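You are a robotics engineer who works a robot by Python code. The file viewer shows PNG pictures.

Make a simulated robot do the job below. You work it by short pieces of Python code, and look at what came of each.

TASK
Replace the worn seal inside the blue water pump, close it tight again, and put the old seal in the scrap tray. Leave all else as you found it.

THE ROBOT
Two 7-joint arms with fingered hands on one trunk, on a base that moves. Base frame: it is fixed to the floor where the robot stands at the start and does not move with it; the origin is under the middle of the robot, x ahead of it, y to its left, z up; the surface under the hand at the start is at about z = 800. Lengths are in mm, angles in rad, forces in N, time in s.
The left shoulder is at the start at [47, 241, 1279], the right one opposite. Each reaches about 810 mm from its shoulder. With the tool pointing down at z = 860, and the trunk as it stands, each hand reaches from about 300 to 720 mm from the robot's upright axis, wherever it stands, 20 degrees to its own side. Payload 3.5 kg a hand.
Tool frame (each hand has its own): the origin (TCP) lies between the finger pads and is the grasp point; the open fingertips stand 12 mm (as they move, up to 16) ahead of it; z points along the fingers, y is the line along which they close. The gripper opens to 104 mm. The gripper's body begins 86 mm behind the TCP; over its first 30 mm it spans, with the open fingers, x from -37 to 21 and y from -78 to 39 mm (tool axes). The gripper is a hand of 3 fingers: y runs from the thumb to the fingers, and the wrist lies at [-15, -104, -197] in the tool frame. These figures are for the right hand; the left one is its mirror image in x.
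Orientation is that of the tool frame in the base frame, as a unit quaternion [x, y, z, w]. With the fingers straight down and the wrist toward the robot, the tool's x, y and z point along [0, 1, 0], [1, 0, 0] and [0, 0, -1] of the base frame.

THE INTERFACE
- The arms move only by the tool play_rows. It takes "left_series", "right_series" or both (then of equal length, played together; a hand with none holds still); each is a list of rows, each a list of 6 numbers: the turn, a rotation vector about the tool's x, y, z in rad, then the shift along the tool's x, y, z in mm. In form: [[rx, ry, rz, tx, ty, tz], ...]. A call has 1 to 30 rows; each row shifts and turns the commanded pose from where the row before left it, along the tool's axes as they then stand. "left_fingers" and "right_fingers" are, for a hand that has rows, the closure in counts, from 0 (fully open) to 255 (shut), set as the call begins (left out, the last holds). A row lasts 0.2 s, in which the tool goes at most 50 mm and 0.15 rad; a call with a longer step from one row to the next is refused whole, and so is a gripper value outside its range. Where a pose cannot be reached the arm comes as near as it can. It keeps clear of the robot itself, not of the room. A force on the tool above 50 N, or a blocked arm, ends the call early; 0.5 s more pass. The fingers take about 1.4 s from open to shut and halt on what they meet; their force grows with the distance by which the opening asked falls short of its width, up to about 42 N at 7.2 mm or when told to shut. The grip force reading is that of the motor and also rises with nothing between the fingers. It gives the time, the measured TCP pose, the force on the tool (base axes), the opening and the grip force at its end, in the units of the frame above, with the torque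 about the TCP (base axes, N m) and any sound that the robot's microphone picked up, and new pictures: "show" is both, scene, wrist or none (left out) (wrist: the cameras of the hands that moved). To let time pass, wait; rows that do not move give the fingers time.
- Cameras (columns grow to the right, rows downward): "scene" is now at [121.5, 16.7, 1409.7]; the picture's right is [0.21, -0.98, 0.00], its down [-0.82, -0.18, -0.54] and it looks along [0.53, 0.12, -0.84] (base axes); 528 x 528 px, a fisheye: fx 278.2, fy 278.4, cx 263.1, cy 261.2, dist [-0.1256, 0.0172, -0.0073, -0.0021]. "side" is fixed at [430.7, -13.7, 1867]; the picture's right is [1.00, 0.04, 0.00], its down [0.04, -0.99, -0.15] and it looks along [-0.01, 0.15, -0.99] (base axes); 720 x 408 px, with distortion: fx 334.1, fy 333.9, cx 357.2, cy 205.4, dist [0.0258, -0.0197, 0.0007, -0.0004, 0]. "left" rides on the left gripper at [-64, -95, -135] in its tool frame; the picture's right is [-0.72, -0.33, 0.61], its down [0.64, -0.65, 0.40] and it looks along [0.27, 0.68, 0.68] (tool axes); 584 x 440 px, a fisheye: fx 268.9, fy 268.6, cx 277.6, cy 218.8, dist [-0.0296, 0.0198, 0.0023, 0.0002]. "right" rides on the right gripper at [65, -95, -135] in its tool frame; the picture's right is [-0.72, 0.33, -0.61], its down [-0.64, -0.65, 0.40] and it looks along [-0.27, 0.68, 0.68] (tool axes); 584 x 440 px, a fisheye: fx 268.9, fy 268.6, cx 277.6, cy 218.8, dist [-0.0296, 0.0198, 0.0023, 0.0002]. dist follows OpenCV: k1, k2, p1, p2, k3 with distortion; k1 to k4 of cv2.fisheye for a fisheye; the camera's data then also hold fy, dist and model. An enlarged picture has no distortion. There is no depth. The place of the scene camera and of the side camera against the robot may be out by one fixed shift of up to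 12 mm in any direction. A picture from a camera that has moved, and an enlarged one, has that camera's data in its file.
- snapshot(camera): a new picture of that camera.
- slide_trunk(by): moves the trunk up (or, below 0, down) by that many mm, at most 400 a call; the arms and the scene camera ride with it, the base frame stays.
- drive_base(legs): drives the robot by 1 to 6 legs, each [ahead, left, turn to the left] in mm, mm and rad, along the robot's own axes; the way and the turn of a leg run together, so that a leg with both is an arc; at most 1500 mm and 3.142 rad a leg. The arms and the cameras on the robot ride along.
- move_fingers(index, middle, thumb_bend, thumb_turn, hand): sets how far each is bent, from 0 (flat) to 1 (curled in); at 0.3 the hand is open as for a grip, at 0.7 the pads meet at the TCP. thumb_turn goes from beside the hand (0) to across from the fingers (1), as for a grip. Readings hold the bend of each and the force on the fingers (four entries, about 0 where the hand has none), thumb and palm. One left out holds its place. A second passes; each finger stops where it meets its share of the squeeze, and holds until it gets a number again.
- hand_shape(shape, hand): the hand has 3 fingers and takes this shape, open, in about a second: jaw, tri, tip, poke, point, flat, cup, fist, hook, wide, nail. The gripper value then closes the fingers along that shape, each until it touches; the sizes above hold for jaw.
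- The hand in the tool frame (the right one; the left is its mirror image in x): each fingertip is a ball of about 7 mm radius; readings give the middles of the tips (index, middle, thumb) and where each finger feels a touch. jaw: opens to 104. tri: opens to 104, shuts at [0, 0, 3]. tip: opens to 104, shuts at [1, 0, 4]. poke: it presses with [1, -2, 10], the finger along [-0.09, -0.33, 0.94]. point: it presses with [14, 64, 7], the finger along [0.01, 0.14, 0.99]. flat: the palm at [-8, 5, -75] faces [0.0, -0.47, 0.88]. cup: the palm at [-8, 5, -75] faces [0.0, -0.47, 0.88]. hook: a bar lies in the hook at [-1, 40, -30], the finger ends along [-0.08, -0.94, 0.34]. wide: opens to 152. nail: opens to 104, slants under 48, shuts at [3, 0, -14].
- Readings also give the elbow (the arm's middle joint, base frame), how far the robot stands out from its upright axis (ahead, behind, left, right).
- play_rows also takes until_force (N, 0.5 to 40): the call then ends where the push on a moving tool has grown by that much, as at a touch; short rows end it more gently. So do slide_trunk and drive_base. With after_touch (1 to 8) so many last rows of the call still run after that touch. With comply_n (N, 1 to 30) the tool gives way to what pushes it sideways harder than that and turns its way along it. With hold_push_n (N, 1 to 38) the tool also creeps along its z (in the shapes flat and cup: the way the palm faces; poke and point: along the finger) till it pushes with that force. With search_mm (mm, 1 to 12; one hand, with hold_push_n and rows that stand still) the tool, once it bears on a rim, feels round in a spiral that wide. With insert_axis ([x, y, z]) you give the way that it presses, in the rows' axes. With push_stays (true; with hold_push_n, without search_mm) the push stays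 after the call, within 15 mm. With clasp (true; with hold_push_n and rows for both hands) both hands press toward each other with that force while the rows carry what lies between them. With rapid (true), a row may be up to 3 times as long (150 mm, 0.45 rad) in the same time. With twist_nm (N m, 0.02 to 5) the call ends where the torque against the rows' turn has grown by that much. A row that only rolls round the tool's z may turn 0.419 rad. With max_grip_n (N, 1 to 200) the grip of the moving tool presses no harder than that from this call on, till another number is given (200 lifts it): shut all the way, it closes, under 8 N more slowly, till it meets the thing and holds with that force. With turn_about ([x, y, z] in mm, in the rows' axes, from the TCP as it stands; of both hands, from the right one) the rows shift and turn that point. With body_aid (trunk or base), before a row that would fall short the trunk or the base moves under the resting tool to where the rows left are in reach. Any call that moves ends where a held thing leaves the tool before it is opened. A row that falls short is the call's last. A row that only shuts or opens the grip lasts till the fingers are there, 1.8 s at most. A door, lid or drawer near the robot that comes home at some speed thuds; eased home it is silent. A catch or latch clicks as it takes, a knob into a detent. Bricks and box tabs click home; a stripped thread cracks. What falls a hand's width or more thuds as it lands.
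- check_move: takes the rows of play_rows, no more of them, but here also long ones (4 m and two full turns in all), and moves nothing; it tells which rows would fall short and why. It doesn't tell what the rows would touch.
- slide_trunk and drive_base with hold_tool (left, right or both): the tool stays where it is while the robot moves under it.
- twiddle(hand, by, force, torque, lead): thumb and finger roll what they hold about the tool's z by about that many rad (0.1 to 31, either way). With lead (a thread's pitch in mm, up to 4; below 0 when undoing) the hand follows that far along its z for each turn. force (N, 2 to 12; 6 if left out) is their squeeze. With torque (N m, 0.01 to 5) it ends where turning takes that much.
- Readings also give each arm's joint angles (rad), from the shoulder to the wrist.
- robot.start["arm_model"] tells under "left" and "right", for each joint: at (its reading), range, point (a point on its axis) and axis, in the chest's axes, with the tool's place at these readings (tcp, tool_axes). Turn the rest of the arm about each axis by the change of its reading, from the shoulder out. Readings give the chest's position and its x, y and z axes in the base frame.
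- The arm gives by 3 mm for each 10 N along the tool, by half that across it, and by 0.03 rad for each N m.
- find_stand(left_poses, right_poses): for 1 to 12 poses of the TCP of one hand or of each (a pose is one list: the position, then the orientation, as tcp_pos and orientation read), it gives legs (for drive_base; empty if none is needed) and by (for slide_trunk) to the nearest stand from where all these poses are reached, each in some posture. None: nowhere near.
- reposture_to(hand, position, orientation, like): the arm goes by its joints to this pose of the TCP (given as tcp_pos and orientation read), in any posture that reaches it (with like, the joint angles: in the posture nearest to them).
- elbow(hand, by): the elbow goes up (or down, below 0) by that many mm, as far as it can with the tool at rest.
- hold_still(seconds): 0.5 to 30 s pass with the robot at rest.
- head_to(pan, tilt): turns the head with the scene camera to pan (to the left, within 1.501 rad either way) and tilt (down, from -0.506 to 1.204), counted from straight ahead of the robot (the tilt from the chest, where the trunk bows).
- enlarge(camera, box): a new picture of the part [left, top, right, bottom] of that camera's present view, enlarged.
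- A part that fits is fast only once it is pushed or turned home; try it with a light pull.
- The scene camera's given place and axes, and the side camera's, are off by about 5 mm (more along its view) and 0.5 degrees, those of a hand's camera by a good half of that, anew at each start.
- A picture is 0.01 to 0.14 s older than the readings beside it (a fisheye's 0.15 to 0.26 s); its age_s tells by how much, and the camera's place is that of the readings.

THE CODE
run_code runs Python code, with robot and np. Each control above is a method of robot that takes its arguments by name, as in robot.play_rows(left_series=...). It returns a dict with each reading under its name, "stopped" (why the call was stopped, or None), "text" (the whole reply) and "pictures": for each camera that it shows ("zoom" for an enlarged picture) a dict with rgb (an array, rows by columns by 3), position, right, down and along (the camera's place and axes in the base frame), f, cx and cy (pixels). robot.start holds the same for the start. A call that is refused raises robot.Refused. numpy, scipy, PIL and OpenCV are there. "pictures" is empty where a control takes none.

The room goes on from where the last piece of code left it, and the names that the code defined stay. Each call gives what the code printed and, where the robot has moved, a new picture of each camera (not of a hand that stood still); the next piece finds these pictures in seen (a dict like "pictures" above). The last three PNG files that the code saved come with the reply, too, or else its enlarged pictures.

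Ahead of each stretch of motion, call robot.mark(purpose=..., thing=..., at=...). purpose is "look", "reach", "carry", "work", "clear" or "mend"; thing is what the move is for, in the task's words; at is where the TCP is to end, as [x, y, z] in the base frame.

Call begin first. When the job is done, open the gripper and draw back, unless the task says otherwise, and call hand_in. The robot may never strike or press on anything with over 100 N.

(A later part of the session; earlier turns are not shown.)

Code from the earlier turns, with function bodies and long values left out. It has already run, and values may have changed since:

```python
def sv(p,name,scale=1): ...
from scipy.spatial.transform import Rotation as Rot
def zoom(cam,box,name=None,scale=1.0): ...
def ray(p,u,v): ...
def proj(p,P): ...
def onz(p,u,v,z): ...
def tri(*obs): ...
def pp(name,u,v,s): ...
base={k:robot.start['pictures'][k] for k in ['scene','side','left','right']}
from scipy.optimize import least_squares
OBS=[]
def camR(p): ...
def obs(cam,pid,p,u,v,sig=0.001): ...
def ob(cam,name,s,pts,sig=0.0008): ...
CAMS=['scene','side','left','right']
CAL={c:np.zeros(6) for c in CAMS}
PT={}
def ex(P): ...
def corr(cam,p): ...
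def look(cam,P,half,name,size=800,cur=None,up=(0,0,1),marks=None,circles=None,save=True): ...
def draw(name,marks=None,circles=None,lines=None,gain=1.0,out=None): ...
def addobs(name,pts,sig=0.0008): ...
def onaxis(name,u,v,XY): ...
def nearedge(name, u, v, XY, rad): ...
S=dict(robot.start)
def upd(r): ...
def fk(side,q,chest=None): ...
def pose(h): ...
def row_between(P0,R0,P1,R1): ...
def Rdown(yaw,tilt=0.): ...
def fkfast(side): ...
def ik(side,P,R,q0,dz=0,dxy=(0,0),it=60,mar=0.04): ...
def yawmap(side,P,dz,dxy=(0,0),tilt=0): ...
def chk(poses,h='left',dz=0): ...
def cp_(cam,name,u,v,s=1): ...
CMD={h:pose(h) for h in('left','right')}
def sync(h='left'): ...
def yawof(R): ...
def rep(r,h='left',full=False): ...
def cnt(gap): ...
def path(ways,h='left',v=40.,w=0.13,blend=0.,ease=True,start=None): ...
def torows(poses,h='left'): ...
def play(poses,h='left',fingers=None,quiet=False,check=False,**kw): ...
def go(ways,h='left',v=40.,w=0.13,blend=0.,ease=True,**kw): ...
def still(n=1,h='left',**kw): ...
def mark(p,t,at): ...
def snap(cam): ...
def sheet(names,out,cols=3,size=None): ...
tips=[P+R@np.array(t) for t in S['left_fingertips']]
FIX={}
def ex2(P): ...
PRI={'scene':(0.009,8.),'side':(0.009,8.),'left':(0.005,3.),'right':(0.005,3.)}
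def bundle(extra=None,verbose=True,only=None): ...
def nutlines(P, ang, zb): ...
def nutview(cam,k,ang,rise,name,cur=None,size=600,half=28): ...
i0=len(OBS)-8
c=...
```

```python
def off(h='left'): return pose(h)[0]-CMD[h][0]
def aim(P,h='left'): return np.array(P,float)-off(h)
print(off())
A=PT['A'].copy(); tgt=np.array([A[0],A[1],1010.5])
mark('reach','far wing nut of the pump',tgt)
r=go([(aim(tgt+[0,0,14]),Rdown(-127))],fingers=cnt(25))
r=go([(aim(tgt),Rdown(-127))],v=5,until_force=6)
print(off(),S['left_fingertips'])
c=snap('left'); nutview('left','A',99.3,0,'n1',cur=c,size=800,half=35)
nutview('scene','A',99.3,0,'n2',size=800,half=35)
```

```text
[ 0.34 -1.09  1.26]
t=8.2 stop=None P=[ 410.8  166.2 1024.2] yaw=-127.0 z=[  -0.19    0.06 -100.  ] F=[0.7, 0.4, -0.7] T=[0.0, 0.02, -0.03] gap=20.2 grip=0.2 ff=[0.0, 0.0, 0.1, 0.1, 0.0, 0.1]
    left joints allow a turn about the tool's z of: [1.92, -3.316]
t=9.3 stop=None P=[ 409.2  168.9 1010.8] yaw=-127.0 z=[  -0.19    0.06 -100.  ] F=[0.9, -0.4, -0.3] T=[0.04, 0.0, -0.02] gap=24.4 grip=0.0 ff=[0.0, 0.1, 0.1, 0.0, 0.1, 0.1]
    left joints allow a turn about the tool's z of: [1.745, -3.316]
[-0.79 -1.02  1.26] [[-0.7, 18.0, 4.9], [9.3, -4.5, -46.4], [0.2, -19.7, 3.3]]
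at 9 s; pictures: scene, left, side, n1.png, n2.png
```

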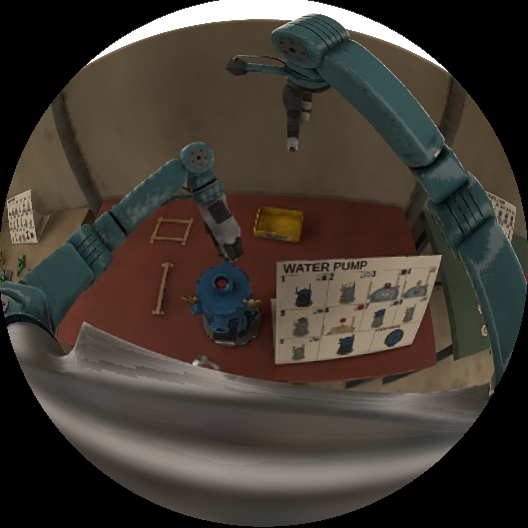

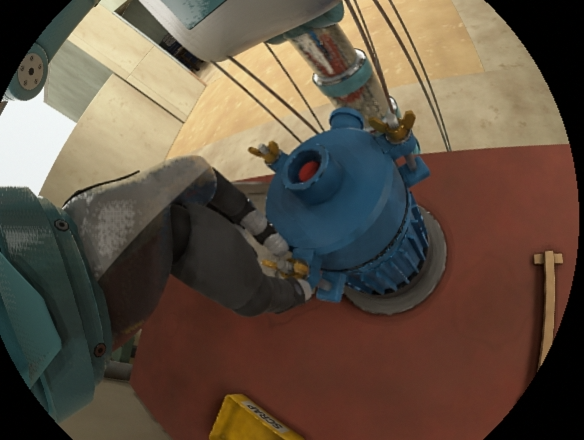

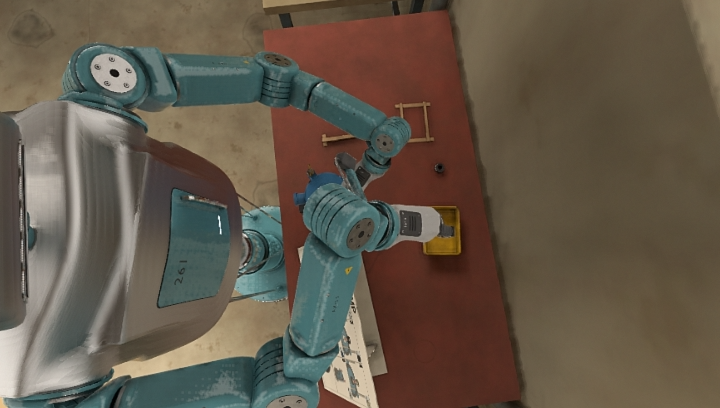

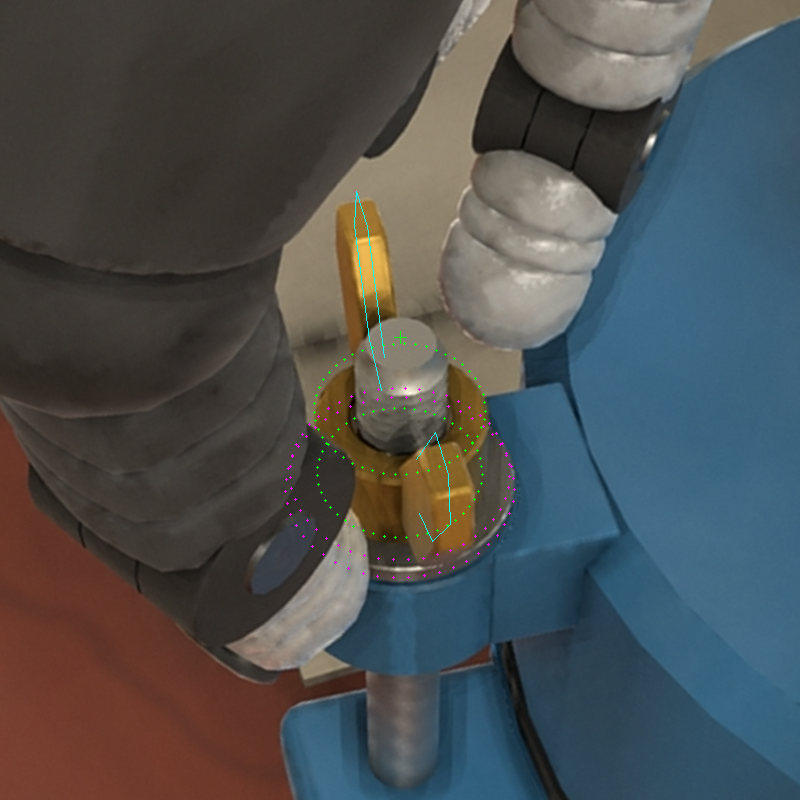

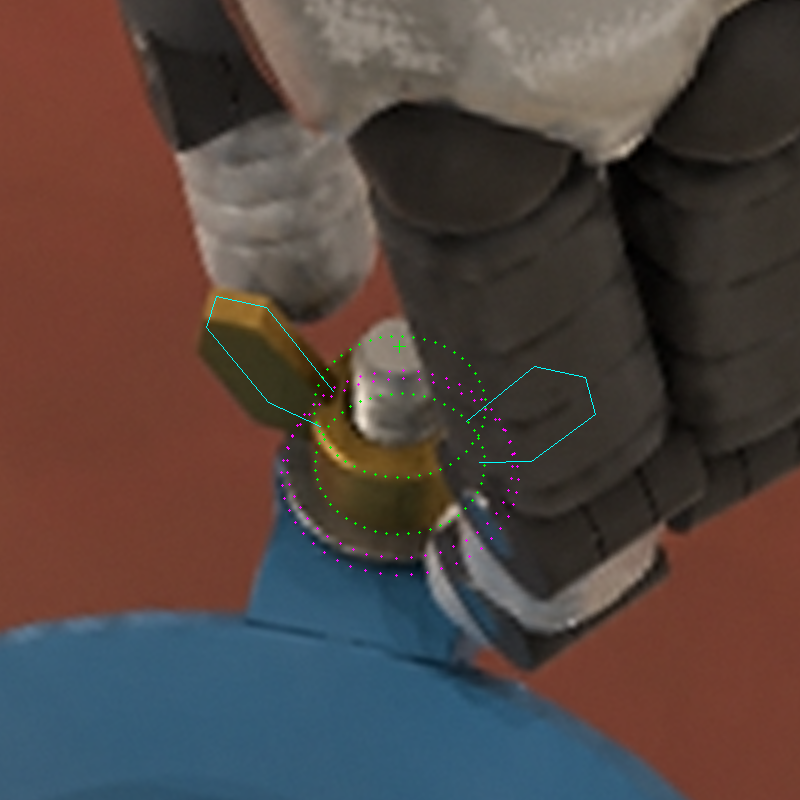

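```python
addobs('n1',{'A':(401,343)})
mark('work','far wing nut of the pump',tgt)
r=play([(aim(tgt-[0,0,0.3]),Rdown(-127))]*3,fingers=255,max_grip_n=14); print(S['left_fingertips'])
def turn(y0,y1,step,dz=0.,P=None,**kw):
    n=max(1,int(np.ceil(abs(y1-y0)/step))); P0=CMD['left'][0] if P is None else P
    return play([(P0+[0,0,dz*(i+1)/n],Rdown(y0+(y1-y0)*(i+1)/n)) for i in range(n)],**kw)
r=turn(-127,-47,4,twist_nm=0.15); print(r['text'])
```

```text
t=10.4 stop=None P=[ 412.5  167.3 1009.5] yaw=-127.0 z=[  -0.13    0.25 -100.  ] F=[1.7, -1.1, 0.3] T=[-0.02, -0.01, 0.0] gap=8.0 grip=14.1 ff=[7.4, 0.0, 0.0, 0.0, 7.4, 0.0]
    left joints allow a turn about the tool's z of: [1.745, -3.316]
    left_mean force [0.55, -0.05, 0.34]
    left_touch [[-2.2, 7.4, 3.3], None, [-1.9, -8.3, 3.1]]
[[-1.0, 10.9, 3.8], [9.1, -3.9, -48.4], [0.1, -12.5, 2.8]]
t=14.8 stop=None P=[ 413.3  163.8 1015.8] yaw=-47.1 z=[  0.74  -0.78 -99.99] F=[-0.7, -4.4, 9.8] T=[0.0, -0.01, -0.04] gap=3.1 grip=14.0 ff=[21.9, 0.0, 0.0, 0.0, 14.6, 0.1]
    left joints allow a turn about the tool's z of: [3.142, -1.92]
    left_touch [[0.9, 1.2, 8.4], None, [7.0, -6.4, 7.4]]
time_s: 14.8
left_tcp_pos: [413.3, 163.8, 1015.8]
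left_orientation: [0.931, 0.366, 0.002, 0.005]
left_ft_force: [-0.7, -4.4, 9.8]
left_ft_torque: [0.0, -0.01, -0.04]
left_finger_gap: 3.1
left_finger_force: 14.0
left_shape: tip
left_bend: [0.72, 1.0, 0.69, 1.0]
left_finger forces: [21.9, 0.0, 0.0, 0.0, 14.6, 0.1]
left_fingertips: [[-1.2, 1.1, 0.9], [9.1, -2.1, -59.1], [10.6, -5.0, -0.2]]
left_touch: [[0.9, 1.2, 8.4], -, [7.0, -6.4, 7.4]]
left_joint angles: [0.318, 0.642, -0.52, 1.974, 0.824, -1.192, -0.154]
left_elbow: [126.5, 410.3, 1156.3]
right_tcp_pos: [507.0, 50.0, 1290.9]
right_orientation: [0.707, 0.707, 0.0, 0.0]
right_ft_force: [0.3, 0.1, -0.3]
right_ft_torque: [0.01, 0.02, 0.03]
right_finger_gap: 103.4
right_finger_force: 0.0
right_shape: jaw
right_bend: [0.3, 0.3, 0.3, 0.97]
right_finger forces: [0.0, 0.0, 0.0, 0.0, 0.0, 0.0]
right_fingertips: [[6.0, 57.5, 2.4], [-11.4, 59.3, 3.7], [0.3, -59.0, 1.9]]
right_joint angles: [1.372, -0.094, -0.935, 1.44, 0.529, -1.915, 1.03]
right_elbow: [324.5, -187.4, 1340.9]
left joints allow a turn about the tool's z of: [3.142, -1.92]
trunk travel left (down, up): [-485.0, 269.0]
robot x, y, heading: [-1.5, -0.9, -0.001]
stands out: [583.0, 240.0, 485.0, 301.0]
chest position: [9.3, -1.3, 1391.7]
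chest axes: [[0.9996, 0.0, -0.0265], [0.0, 1.0, 0.0006], [0.0265, -0.0006, 0.9996]]
head pan, tilt: [0.215, 0.997]
at 15 s; pictures: scene, left, side
```

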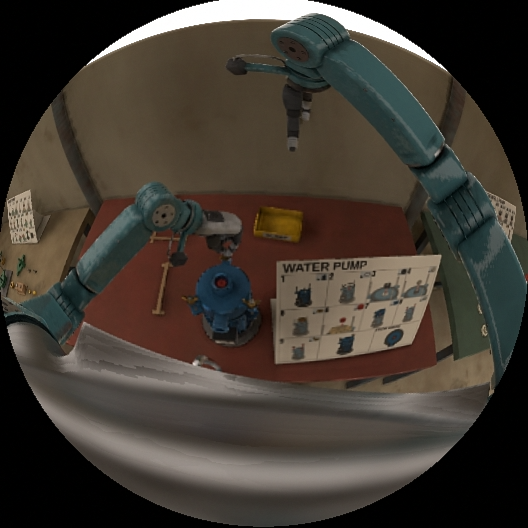

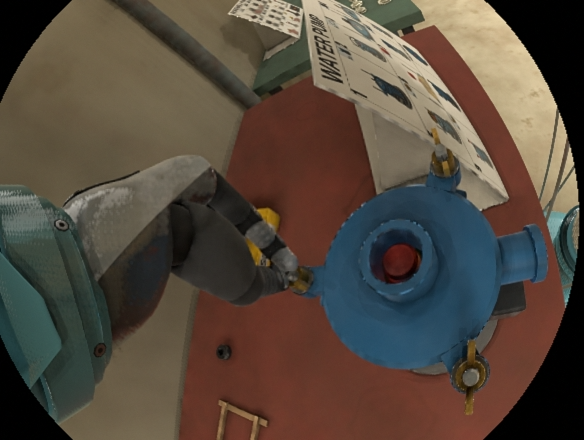

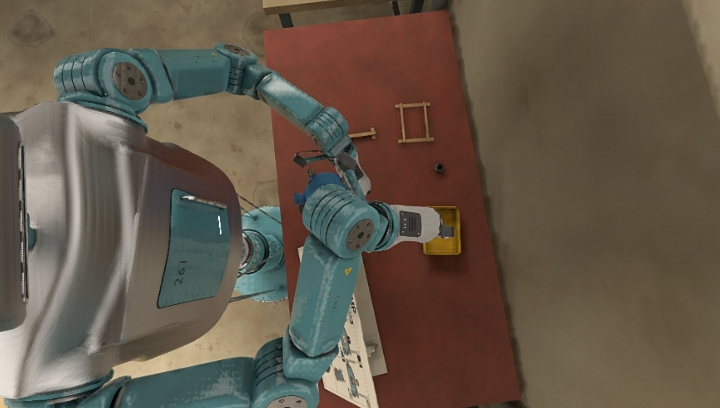

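```python
c=snap('left'); nutview('left','A',99.3,0,'n1',cur=c,size=800,half=35)
nutview('scene','A',99.3,0,'n2',size=800,half=35)
for k in 'BC': nutview('left',k,99.3,0,'left'+k,cur=c,size=520)
sheet(['leftB','leftC'],'sh',cols=2)
print(CMD['left'][0])
```

```text
[ 411.35  168.53 1008.94]
at 15 s; pictures: n1.png, n2.png, sh.png
```

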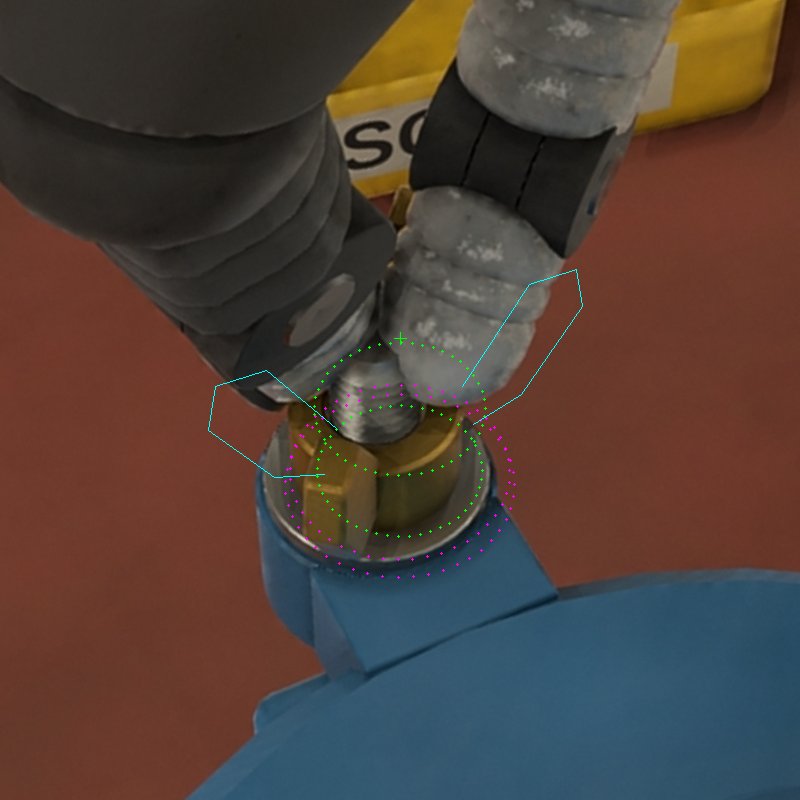

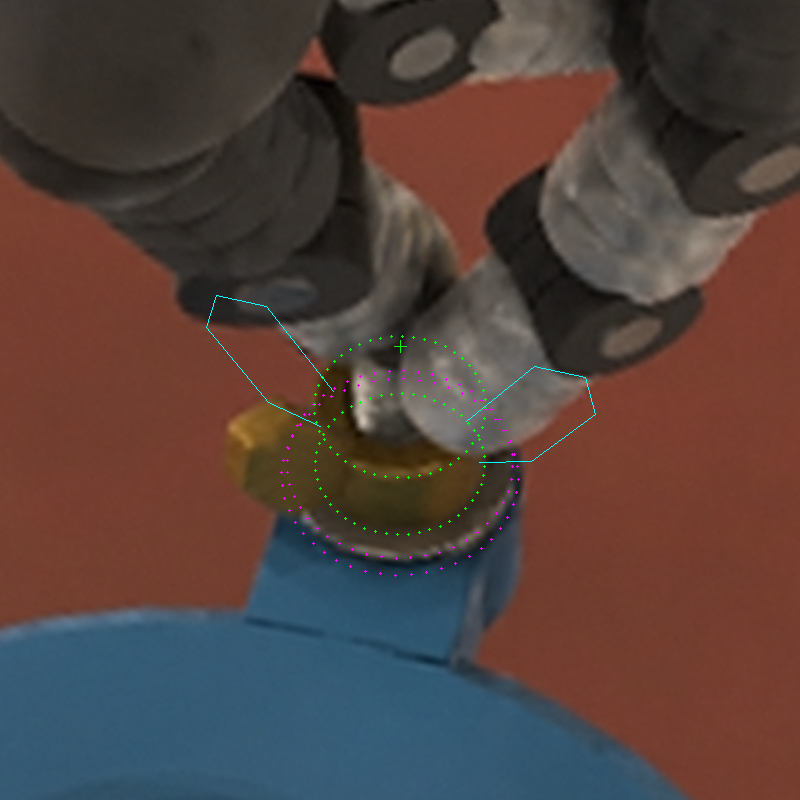

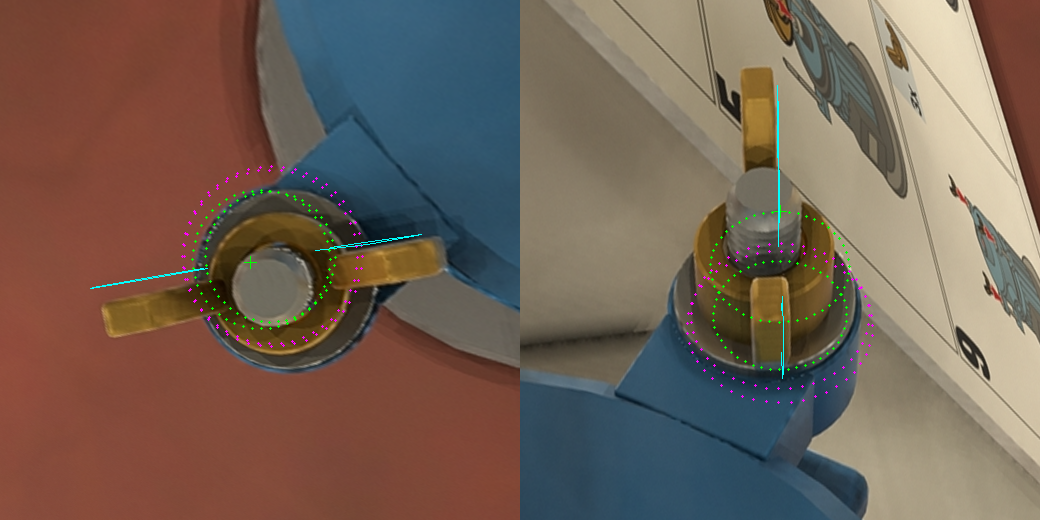

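```python
mark('clear','far wing nut of the pump',A+[0,0,22])
r=play([(CMD['left'][0]+[0,0,5],Rdown(-47)),(CMD['left'][0]+[0,0,9],Rdown(-47))]+path([(CMD['left'][0]+[0,0,28],Rdown(-50))],start=(CMD['left'][0]+[0,0,9],Rdown(-47)),v=12),fingers=cnt(22),max_grip_n=14)
print(off(),S['left_fingertips'],S['chest position'])
c=snap('left')
for k in 'ABC': look('left',PT[k],20,'left'+k,size=500,cur=c,marks=[PT[k]])
c=snap('scene')
for k in 'ABC': look('scene',PT[k],20,'scene'+k,size=500,cur=c,marks=[PT[k]])
sheet([c+k for c in('left','scene') for k in 'ABC'],'sh')
P,R=pose('left'); tips=[P+R@np.array(t) for t in S['left_fingertips']]
look('left',P+[0,0,-10],40,'lh',size=800,marks=tips)
look('scene',P+[0,0,-10],40,'sh2',size=800,marks=tips)
```

```text
t=16.2 stop=None P=[ 411.5  167.  1038.7] yaw=-49.9 z=[  -0.31   -0.33 -100.  ] F=[0.2, 1.2, 0.9] T=[-0.01, 0.03, 0.02] gap=21.4 grip=0.1 ff=[0.0, 0.0, 0.0, 0.1, 0.1, 0.0]
    left joints allow a turn about the tool's z of: [3.142, -1.745]
[ 0.15 -1.53  1.76] [[0.7, 17.8, 3.9], [8.1, -3.7, -46.8], [0.7, -19.4, 3.0]] [9.2, -0.6, 1391.2]
at 16 s; pictures: scene, left, side, sh.png, lh.png, sh2.png
```

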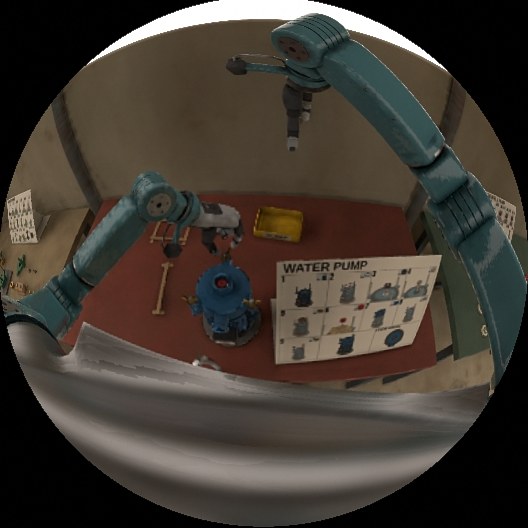

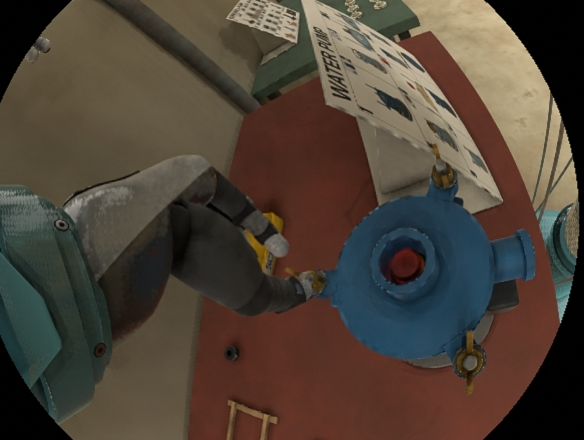

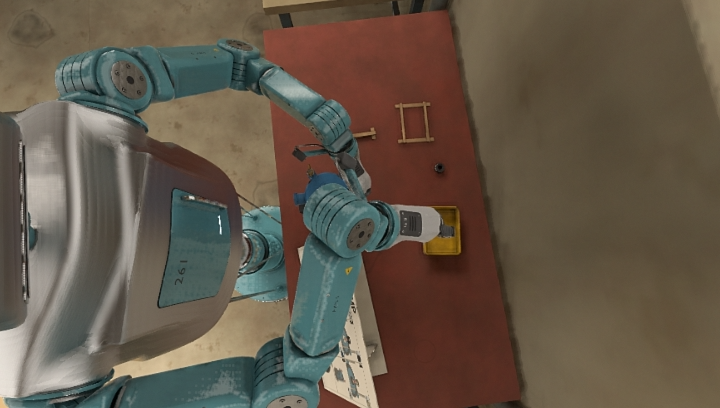

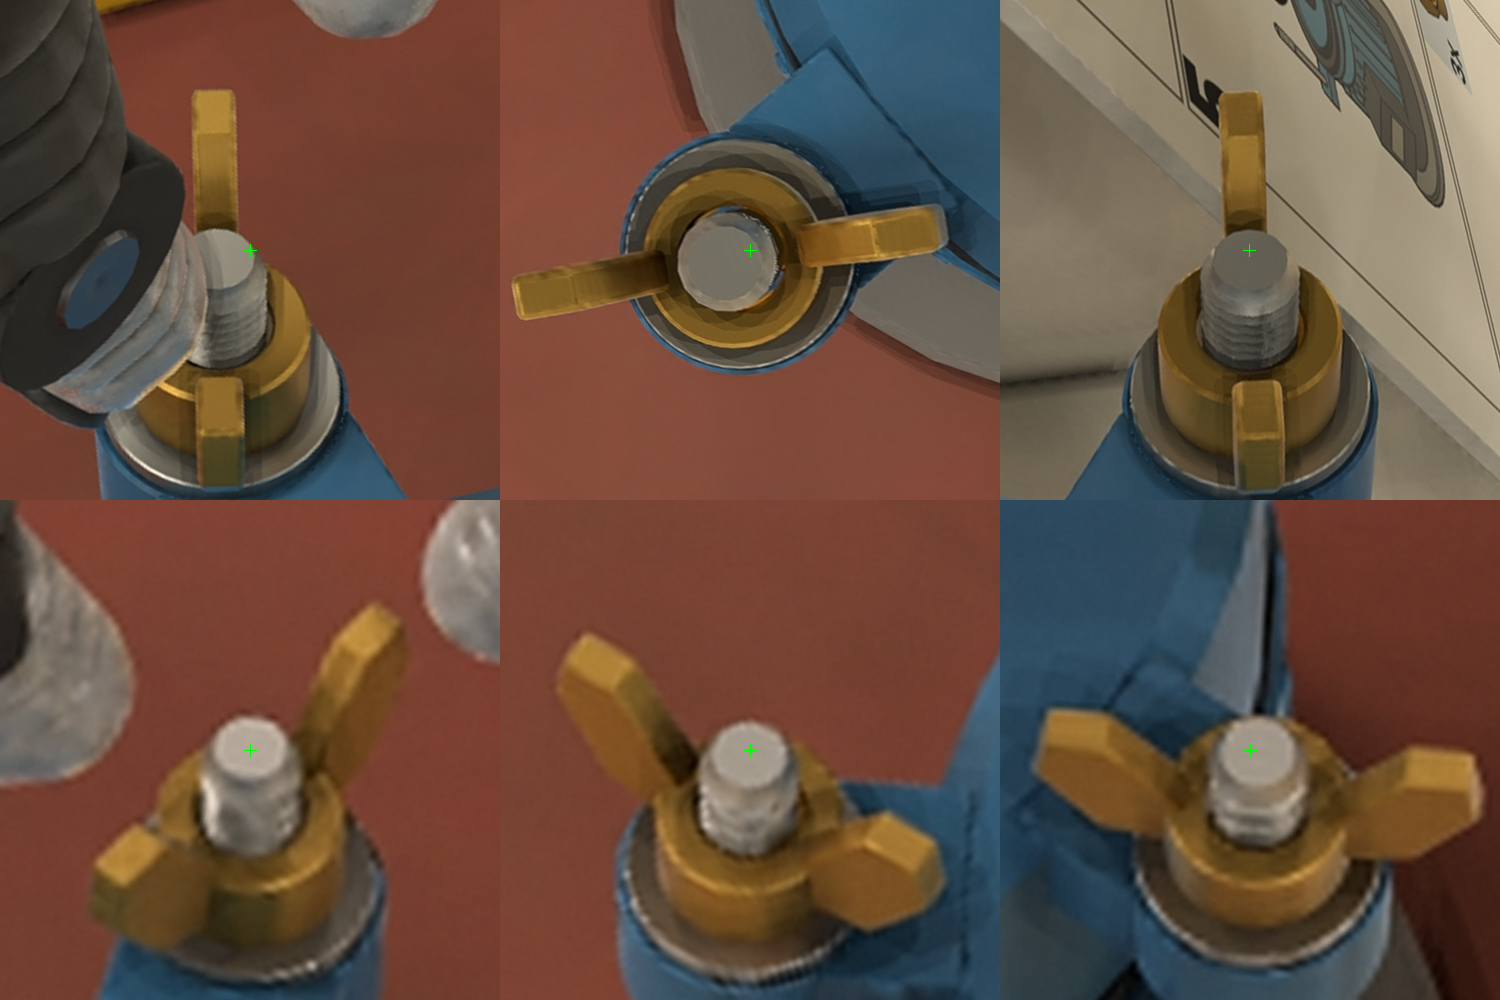

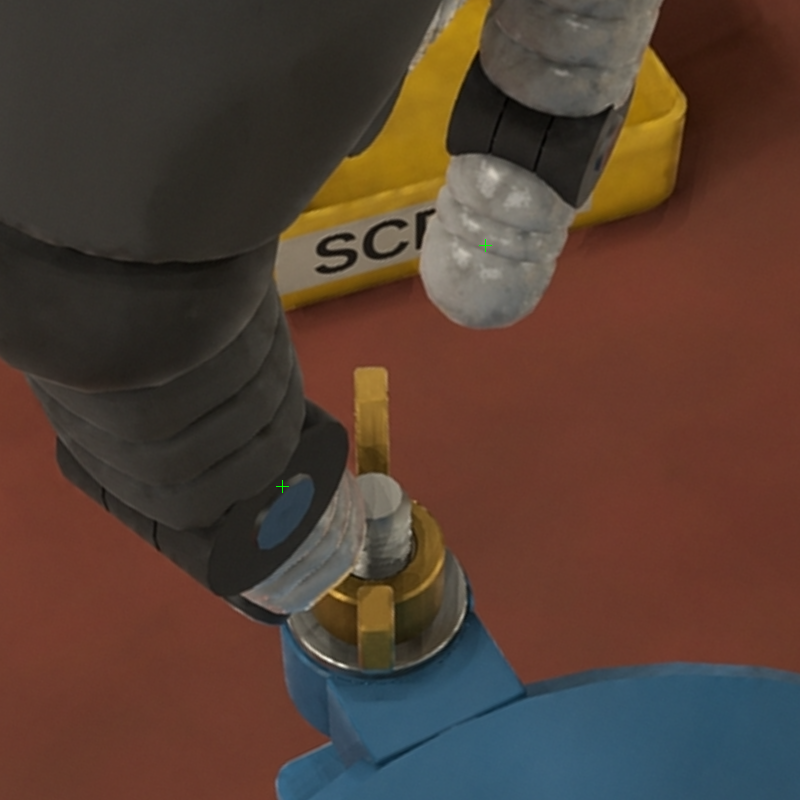

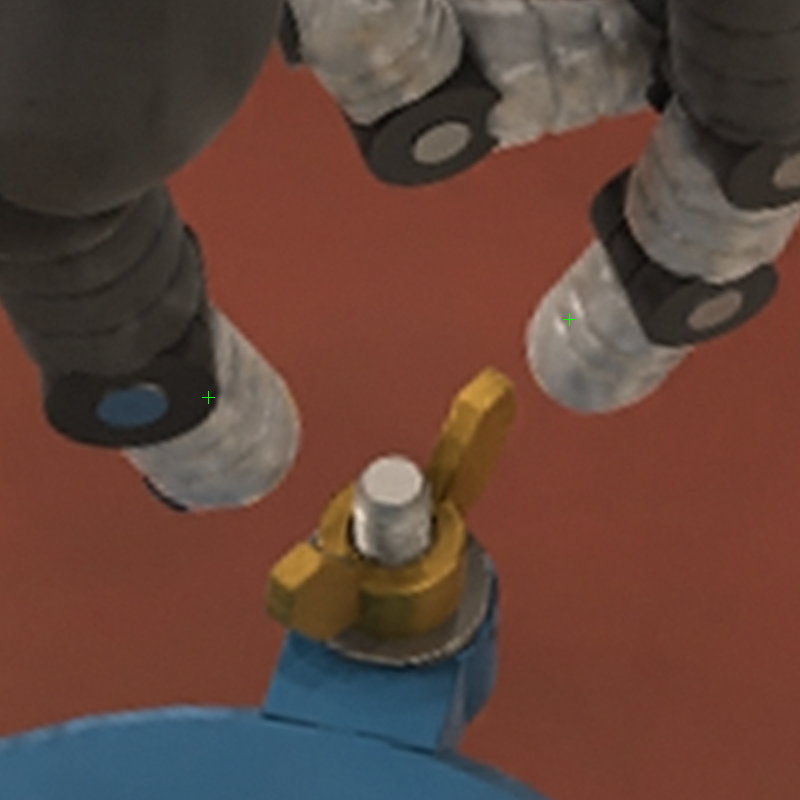

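```python
addobs('leftA',{'A':(219,259)}); addobs('leftB',{'B':(223,261)}); addobs('leftC',{'C':(250,260)})
addobs('sceneA',{'A':(250,247)}); addobs('sceneB',{'B':(249,256)}); addobs('sceneC',{'C':(259,251)})
addobs('lh',{'ti2':(483,265)},0.006); addobs('sh2',{'ti2':(597,343),'tt2':(222,432)},0.003)
FIX['ti2']=tips[0]; FIX['tt2']=tips[2]; PT['ti2']=tips[0].copy(); PT['tt2']=tips[2].copy()
def ex2(P):
    r=ex(P)
    for k,v in FIX.items(): r+=list((P[k]-v)/0.9)
    return r
import inspect
SP={'left':[0.002]*3+[0.7]*3,'right':[0.002]*3+[0.7]*3,'scene':[0.001]*3+[0.5]*3,'side':[0.0002]*3+[0.1]*3}
def bundle(extra=None,verbose=True,only=None):
    ids=sorted({o[1] for o in OBS}); shots=sorted({(o[0],tuple(np.round(o[2],2))) for o in OBS})
    for i in ids:
        if i not in PT:
            A_=np.zeros((3,3)); b=np.zeros(3)
            for c,pid,o,R,d,s in OBS:
                if pid==i: dd=R@d; M=np.eye(3)-np.outer(dd,dd); A_+=M; b+=M@o
            PT[i]=np.linalg.solve(A_+1e-9*np.eye(3),b)
    ci=np.array([CAMS.index(o[0]) for o in OBS]); pi=np.array([ids.index(o[1]) for o in OBS]); si=np.array([shots.index((o[0],tuple(np.round(o[2],2)))) for o in OBS])
    O=np.array([o[2] for o in OBS]); RR=np.array([o[3] for o in OBS]); DD=np.array([o[4] for o in OBS]); SG=np.array([o[5] for o in OBS])
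    n1=24+3*len(ids)
    x0=np.concatenate([CAL[c] for c in CAMS]+[PT[i] for i in ids]+[np.zeros(6*len(shots))])
    pri=np.array([[PRI[c][0]]*3+[PRI[c][1]]*3 for c in CAMS]); sp=np.array([SP[s[0]] for s in shots])
    def res(x):
        cal=x[:24].reshape(4,6); P=x[24:n1].reshape(-1,3); sh=x[n1:].reshape(-1,6)
        c=cal[ci]+sh[si]; dR=Rot.from_rotvec(c[:,:3]).as_matrix()
        q=np.einsum('nji,nj->ni',RR,P[pi]-O)-c[:,3:]; q=np.einsum('nji,nj->ni',dR,q); q/=np.linalg.norm(q,axis=1)[:,None]
        r=[((q-DD)/SG[:,None]).ravel(),(cal/pri).ravel(),(sh/sp).ravel()]
        if extra: r.append(np.array(extra(dict(zip(ids,P)))))
        return np.concatenate(r)
    s=least_squares(res,x0,x_scale='jac')
    for k,c in enumerate(CAMS): CAL[c]=s.x[6*k:6*k+6]
    sd=np.sqrt(np.diag(np.linalg.pinv(s.jac.T@s.jac)))
    for k,i in enumerate(ids):
        PT[i]=s.x[24+3*k:27+3*k]
        if verbose and (only is None or i in only) and i not in FIX: print(i,PT[i],sd[24+3*k:27+3*k])
    if verbose:
        for c in CAMS: print(c,CAL[c][:3]*1000,CAL[c][3:])
        n=np.linalg.norm(s.fun[:3*len(OBS)].reshape(-1,3),axis=1)
        print('rms',round(np.sqrt((n**2).mean()),2),[(OBS[i][0],OBS[i][1],round(float(n[i]),1)) for i in np.argsort(-n)[:5]])
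    return shots,s.x[n1:].reshape(-1,6)
sh_,sx=bundle(ex2)
for a,b in zip(sh_,sx): print(a[0],np.array(a[1]),b[:3]*1000,b[3:])
print({k:PT[k]-v for k,v in FIX.items()})
P,R=pose('left'); Pf,Rf,_,_=fk('left',S['left_joint angles']); print('fk-read',Pf-P,Rot.from_matrix(Rf@R.T).as_rotvec()*1000)
for c,Pp,Rp in((snap('left'),P,R),(base['left'],np.array(robot.start['left_tcp_pos']),Rot.from_quat(robot.start['left_orientation']).as_matrix())):
    print('cam in tool',Rp.T@(c['position']-Pp),Rp.T@c['along']*100,Rp.T@c['right']*100)
```

```text
A [ 409.73  168.99 1017.47] [0.55 0.52 1.15]
B [ 290.52  213.97 1017.44] [0.6  0.52 1.15]
C [ 311.35   88.18 1017.49] [0.65 0.71 1.15]
bf [470.   406.17 808.64] [1.   1.05 2.03]
bn [293.84 373.1  808.64] [0.78 0.87 2.03]
fLf [650.62 515.42 805.55] [1.91 1.72 2.32]
fLn [532.28 502.7  805.5 ] [1.45 1.53 2.34]
fRf [664.29 392.46 805.57] [1.83 1.33 2.33]
fRn [545.61 379.52 805.62] [1.32 1.11 2.31]
seal [680.11 292.24 817.84] [1.9  1.15 2.4 ]
scene [-5.88 12.29  4.81] [-8.49  4.68 -0.45]
side [ 2.85  2.01 -1.92] [-8.72 -8.15 -2.3 ]
left [ 4.69 -1.38 -5.23] [ 0.46  2.55 -5.74]
right [-0.33  3.98 -8.86] [4.96 1.23 1.11]
rms 0.72 [('scene', 'bf', 1.4), ('scene', 'fLn', 1.4), ('side', 'bn', 1.3), ('left', 'A', 1.2), ('right', 'A', 1.2)]
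left [ 250.2  385.6 1307.9] [ 0.98 -0.46  2.07] [0.41 0.13 0.39]
left [ 300.9  199.  1172.1] [ 1.06 -0.15  2.09] [-0.03 -0.05  0.53]
left [ 411.   285.9 1199. ] [-1.2   0.73 -5.05] [-0.11 -0.01 -1.23]
left [ 415.   282.1 1145.9] [-0.09 -0.35  0.06] [-0.25  0.06 -0.01]
right [ 412.2  116.2 1314.4] [-0.05  0.64 -1.42] [0.27 0.07 0.06]
scene [  99.    16.7 1521.2] [-0.14  0.23  0.06] [0.2  0.12 0.04]
scene [  99.2   16.6 1520.5] [-0.03 -0.07  0.09] [-0.06 -0.    0.07]
scene [ 121.5   16.7 1409.7] [ 0.09 -0.01 -0.09] [-0.17 -0.1  -0.11]
side [ 430.7  -13.7 1867. ] [ 0.  0. -0.] [-0. -0. -0.]
{'ti1': array([-0.36, -0.13,  0.17]), 'tt1': array([-0.2 ,  0.35, -0.02]), 'ti2': array([-0.39, -0.43, -0.31]), 'tt2': array([-0.36, -0.08, -0.25])}
fk-read [-0.44  0.32  0.16] [1.02 0.09 0.44]
cam in tool [ -64.53  -95.69 -133.16] [27.01 68.44 67.73] [-71.9  -32.44  61.46]
cam in tool [ -64.41  -94.21 -135.52] [26.61 68.27 68.05] [-71.98 -32.89  61.13]
at 16 s; pictures: none, as the robot has not moved
```

```python
for i in range(2):
    r=robot.snapshot(camera='left'); print(r['text'][:700]); print(r['pictures']['left']['position'],r['pictures']['left']['along']*100)
print(S['left_tcp_pos'],S['left_joint angles'],CMD['left'][0])
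```

```text
taken
[ 300.9  199.  1172.1] [ 64.56 -35.14 -67.81]
taken
[ 300.9  199.  1172.1] [ 64.56 -35.14 -67.81]
[411.5, 167.0, 1038.7] [0.368, 0.665, -0.511, 2.002, 0.899, -1.257, -0.173] [ 411.35  168.53 1036.94]
at 16 s; pictures: none, as the robot has not moved
```

```python
OFF={'left':np.array([0.3,-1.4,1.2])}; LOG=[]
def aim(P,h='left'): return np.array(P,float)-OFF[h]
def here(h='left'): return CMD[h][0]+OFF[h]
def logoff(h='left'):
    P,R=pose(h); Pf,Rf,_,_=fk(h,S[h+'_joint angles']); d=P-CMD[h][0]; df=Pf-CMD[h][0]
    LOG.append((CMD[h][0].copy(),yawof(CMD[h][1]),d,df)); print('   read-cmd',d,'fk-cmd',df,'rot',Rot.from_matrix(R@CMD[h][1].T).as_rotvec()*1000,'chest',S['chest position'])
def sync(h='left'):
    CMD[h]=pose(h); OFF[h]=np.zeros(3)
B=PT['B']; tgt=np.array([B[0],B[1],1015.])
mark('reach','left wing nut of the pump',tgt)
r=go([(aim([395,178,1046]),Rdown(-58)),(aim([B[0]+5,B[1]-2,1046]),Rdown(-128)),(aim(tgt+[0,0,18]),Rdown(-132))],blend=12,fingers=cnt(19),check=True); logoff()
r=go([(aim(tgt),Rdown(-132))],v=5,until_force=6); logoff()
nutview('left','B',99.3,0,'n1',size=700,half=35); nutview('scene','B',99.3,0,'n2',size=700,half=35); sheet(['n1','n2'],'sh',cols=2)
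print(S['left_fingertips'])
```

```text
t=19.4 stop=None P=[ 290.1  213.9 1032.6] yaw=-132.1 z=[  -0.07   -0.19 -100.  ] F=[-0.5, -0.1, 0.5] T=[-0.01, 0.03, 0.02] gap=18.2 grip=0.1 ff=[0.0, 0.1, 0.0, 0.0, 0.0, 0.0]
    left joints allow a turn about the tool's z of: [2.793, -1.92]
   read-cmd [-0.12 -1.47  0.8 ] fk-cmd [-0.46 -1.64  1.28] rot [-1.87  0.72 -1.6 ] chest [9.0, -0.5, 1391.2]
t=20.9 stop=None P=[ 290.5  214.3 1015.3] yaw=-132.1 z=[  -0.45   -0.04 -100.  ] F=[-0.2, 0.8, 0.3] T=[0.01, -0.01, -0.01] gap=18.2 grip=0.0 ff=[0.0, 0.0, 0.1, 0.1, 0.0, 0.0]
    left joints allow a turn about the tool's z of: [2.793, -3.316]
   read-cmd [ 0.28 -1.07  1.5 ] fk-cmd [ 0.3  -1.73  1.8 ] rot [-0.43  4.45 -1.6 ] chest [9.0, -0.5, 1391.2]
[[0.2, 15.6, 4.2], [8.1, -3.7, -46.8], [0.1, -16.9, 2.9]]
at 21 s; pictures: scene, left, side, sh.png
```

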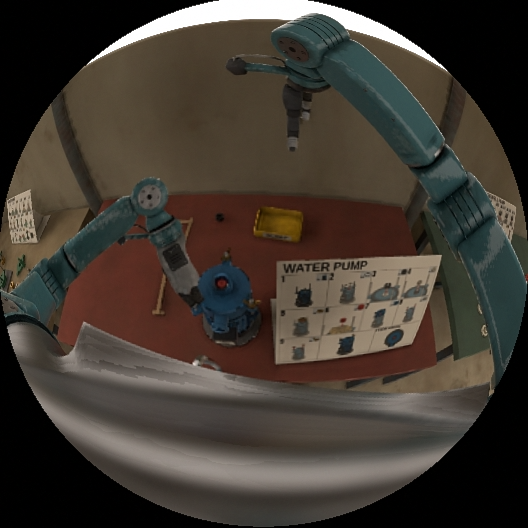

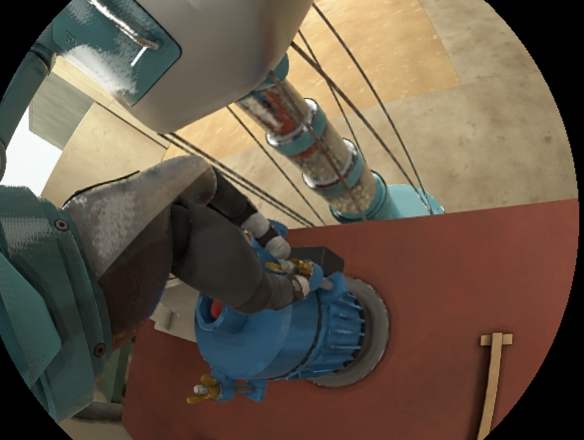

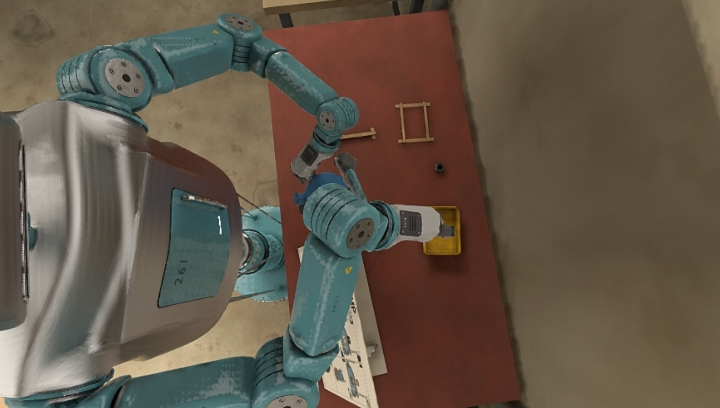

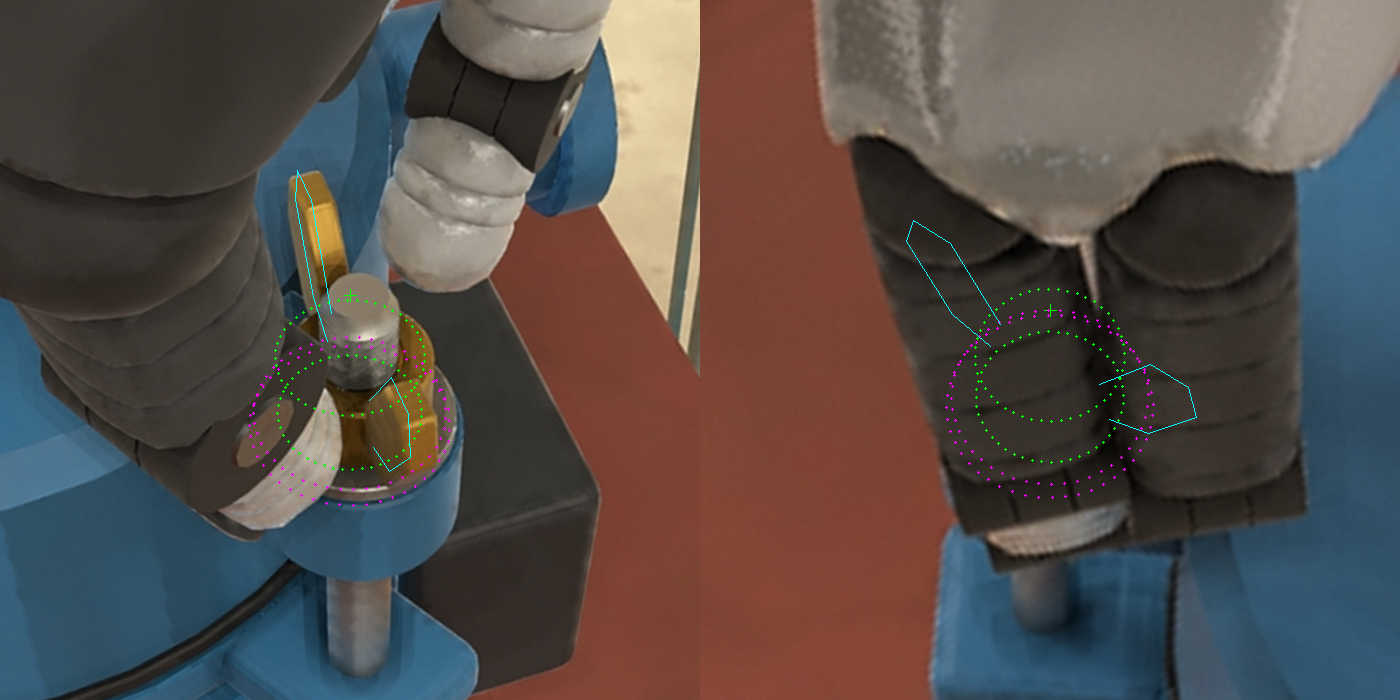

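```python
addobs('n1',{'B':(361,295)})
mark('work','left wing nut of the pump',tgt)
P0=CMD['left'][0].copy(); off0=OFF['left'].copy()
r=turn(-132,-78,3,twist_nm=0.07); print(S['left_fingertips'])
nutview('left','B',99.3,0,'n1',size=700,half=35); nutview('scene','B',99.3,0,'n2',size=700,half=35); sheet(['n1','n2'],'sh',cols=2)
```

```text
t=25.6 stop=None P=[ 291.1  215.2 1015.6] yaw=-78.1 z=[  -0.18   -0.22 -100.  ] F=[-0.8, 0.2, -1.4] T=[0.01, 0.0, -0.08] gap=19.7 grip=0.0 ff=[1.1, 0.1, 0.0, 0.1, 1.2, 0.0]
    left joints allow a turn about the tool's z of: [3.84, -2.269]
    left_touch [[4.7, 14.1, 4.4], None, [-6.2, -14.0, 3.3]]
[[0.4, 17.2, 4.2], [8.1, -3.7, -46.8], [0.1, -16.9, 2.9]]
at 26 s; pictures: scene, left, side, sh.png
```

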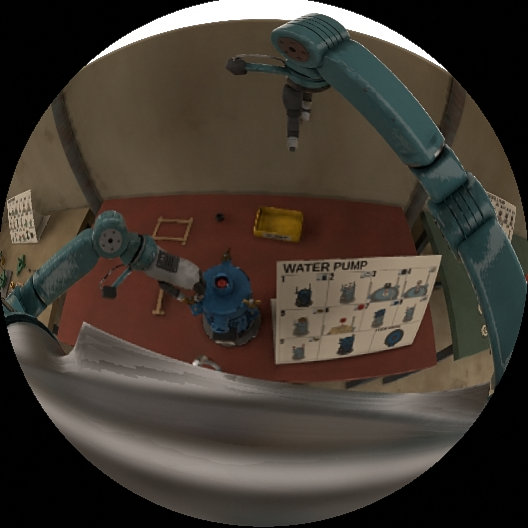

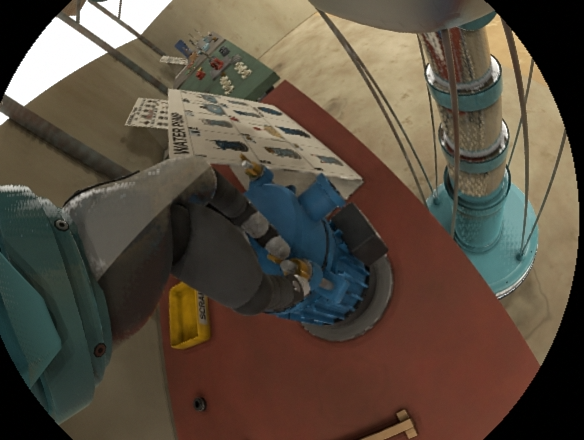

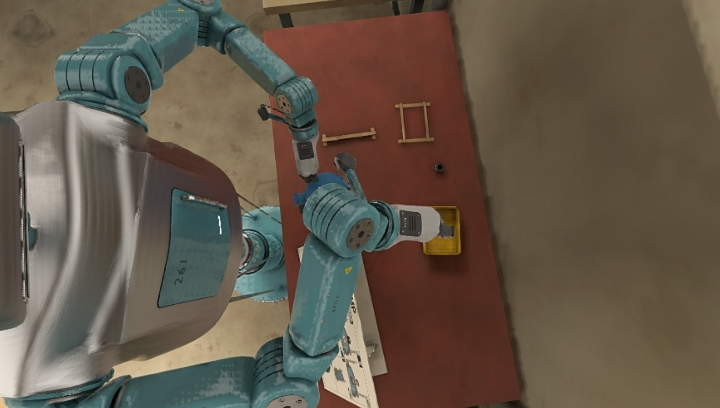

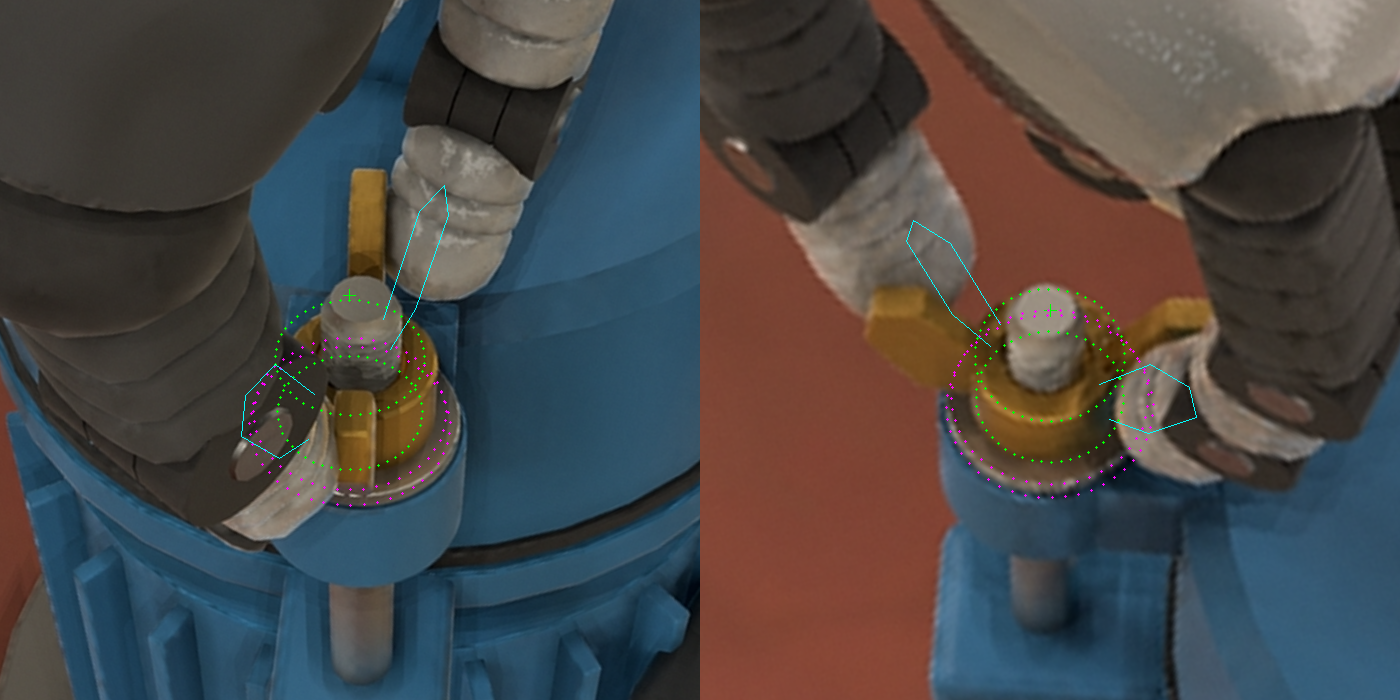

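```python
print(CMD['left'][0],OFF)
mark('reach','left wing nut of the pump',[B[0]-14,B[1]+48,1020])
r=go([(here()*[1,1,0]+[0,0,1030]-OFF['left'],Rdown(-82)),(aim([B[0],B[1]+25,1048]),Rdown(-82,8))],blend=6,v=15,fingers=cnt(24))
r=upd(robot.hand_shape(shape='point',hand='left')); rep(r); print(S['left_fingertips'],S['left_bend'])
TIP=np.array(S['left_fingertips'][0])
def tippose(X,R): return (aim(np.array(X,float)-R@TIP),R)
def orb(k,ang,z,r=16.5): return np.array([PT[k][0]+r*np.cos(np.radians(ang)),PT[k][1]+r*np.sin(np.radians(ang)),z])
RS=Rdown(-82,10)
r=go([tippose(orb('B',255,1032),RS)],check=True); logoff()
P,R=pose('left'); tips=[P+R@np.array(t) for t in S['left_fingertips']]; print(tips)
look('left',tips[0]-[0,0,8],40,'n1',size=700,marks=tips+[B]); look('scene',tips[0]-[0,0,8],40,'n2',size=700,marks=tips+[B]); sheet(['n1','n2'],'sh',cols=2)
```

```text
[ 290.22  215.37 1013.8 ] {'left': array([ 0.3, -1.4,  1.2])}
t=26.9 stop=None P=[ 290.   241.3 1047.3] yaw=-82.1 z=[ -2.16  13.85 -99.01] F=[-0.1, 0.2, 0.6] T=[0.04, 0.01, 0.01] gap=24.4 grip=0.1 ff=[0.0, 0.0, 0.1, 0.0, 0.0, 0.0]
    left joints allow a turn about the tool's z of: [3.665, -0.698]
t=28.5 stop=None P=[ 290.1  241.1 1047.3] yaw=-82.0 z=[ -2.16  13.65 -99.04] F=[-0.4, -0.6, -0.3] T=[0.0, -0.02, 0.0] gap=0.2 grip=0.0 ff=[0.0, 0.0, 0.1, 0.0, 0.0, 0.0]
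[[-14.3, 67.7, -1.8], [10.4, -7.5, -50.6], [-18.1, 45.1, -24.8]] [0.25, 0.96, 0.74, 0.57]
t=29.2 stop=None P=[ 289.9  267.3 1042.7] yaw=-82.1 z=[ -2.79  17.18 -98.47] F=[-0.3, 0.7, 1.1] T=[0.0, -0.02, 0.02] gap=0.2 grip=0.1 ff=[0.1, 0.0, 0.0, 0.0, 0.0, 0.1]
    left joints allow a turn about the tool's z of: [3.491, -0.873]
   read-cmd [-0.88 -0.46  1.92] fk-cmd [-1.28 -1.47  2.16] rot [-0.2   3.91 -0.67] chest [8.9, -0.3, 1391.2]
[array([ 284.55,  204.18, 1031.43]), array([ 300.74,  265.75, 1100.11]), array([ 277.03,  229.95, 1063.87])]
at 29 s; pictures: scene, left, side, sh.png
```

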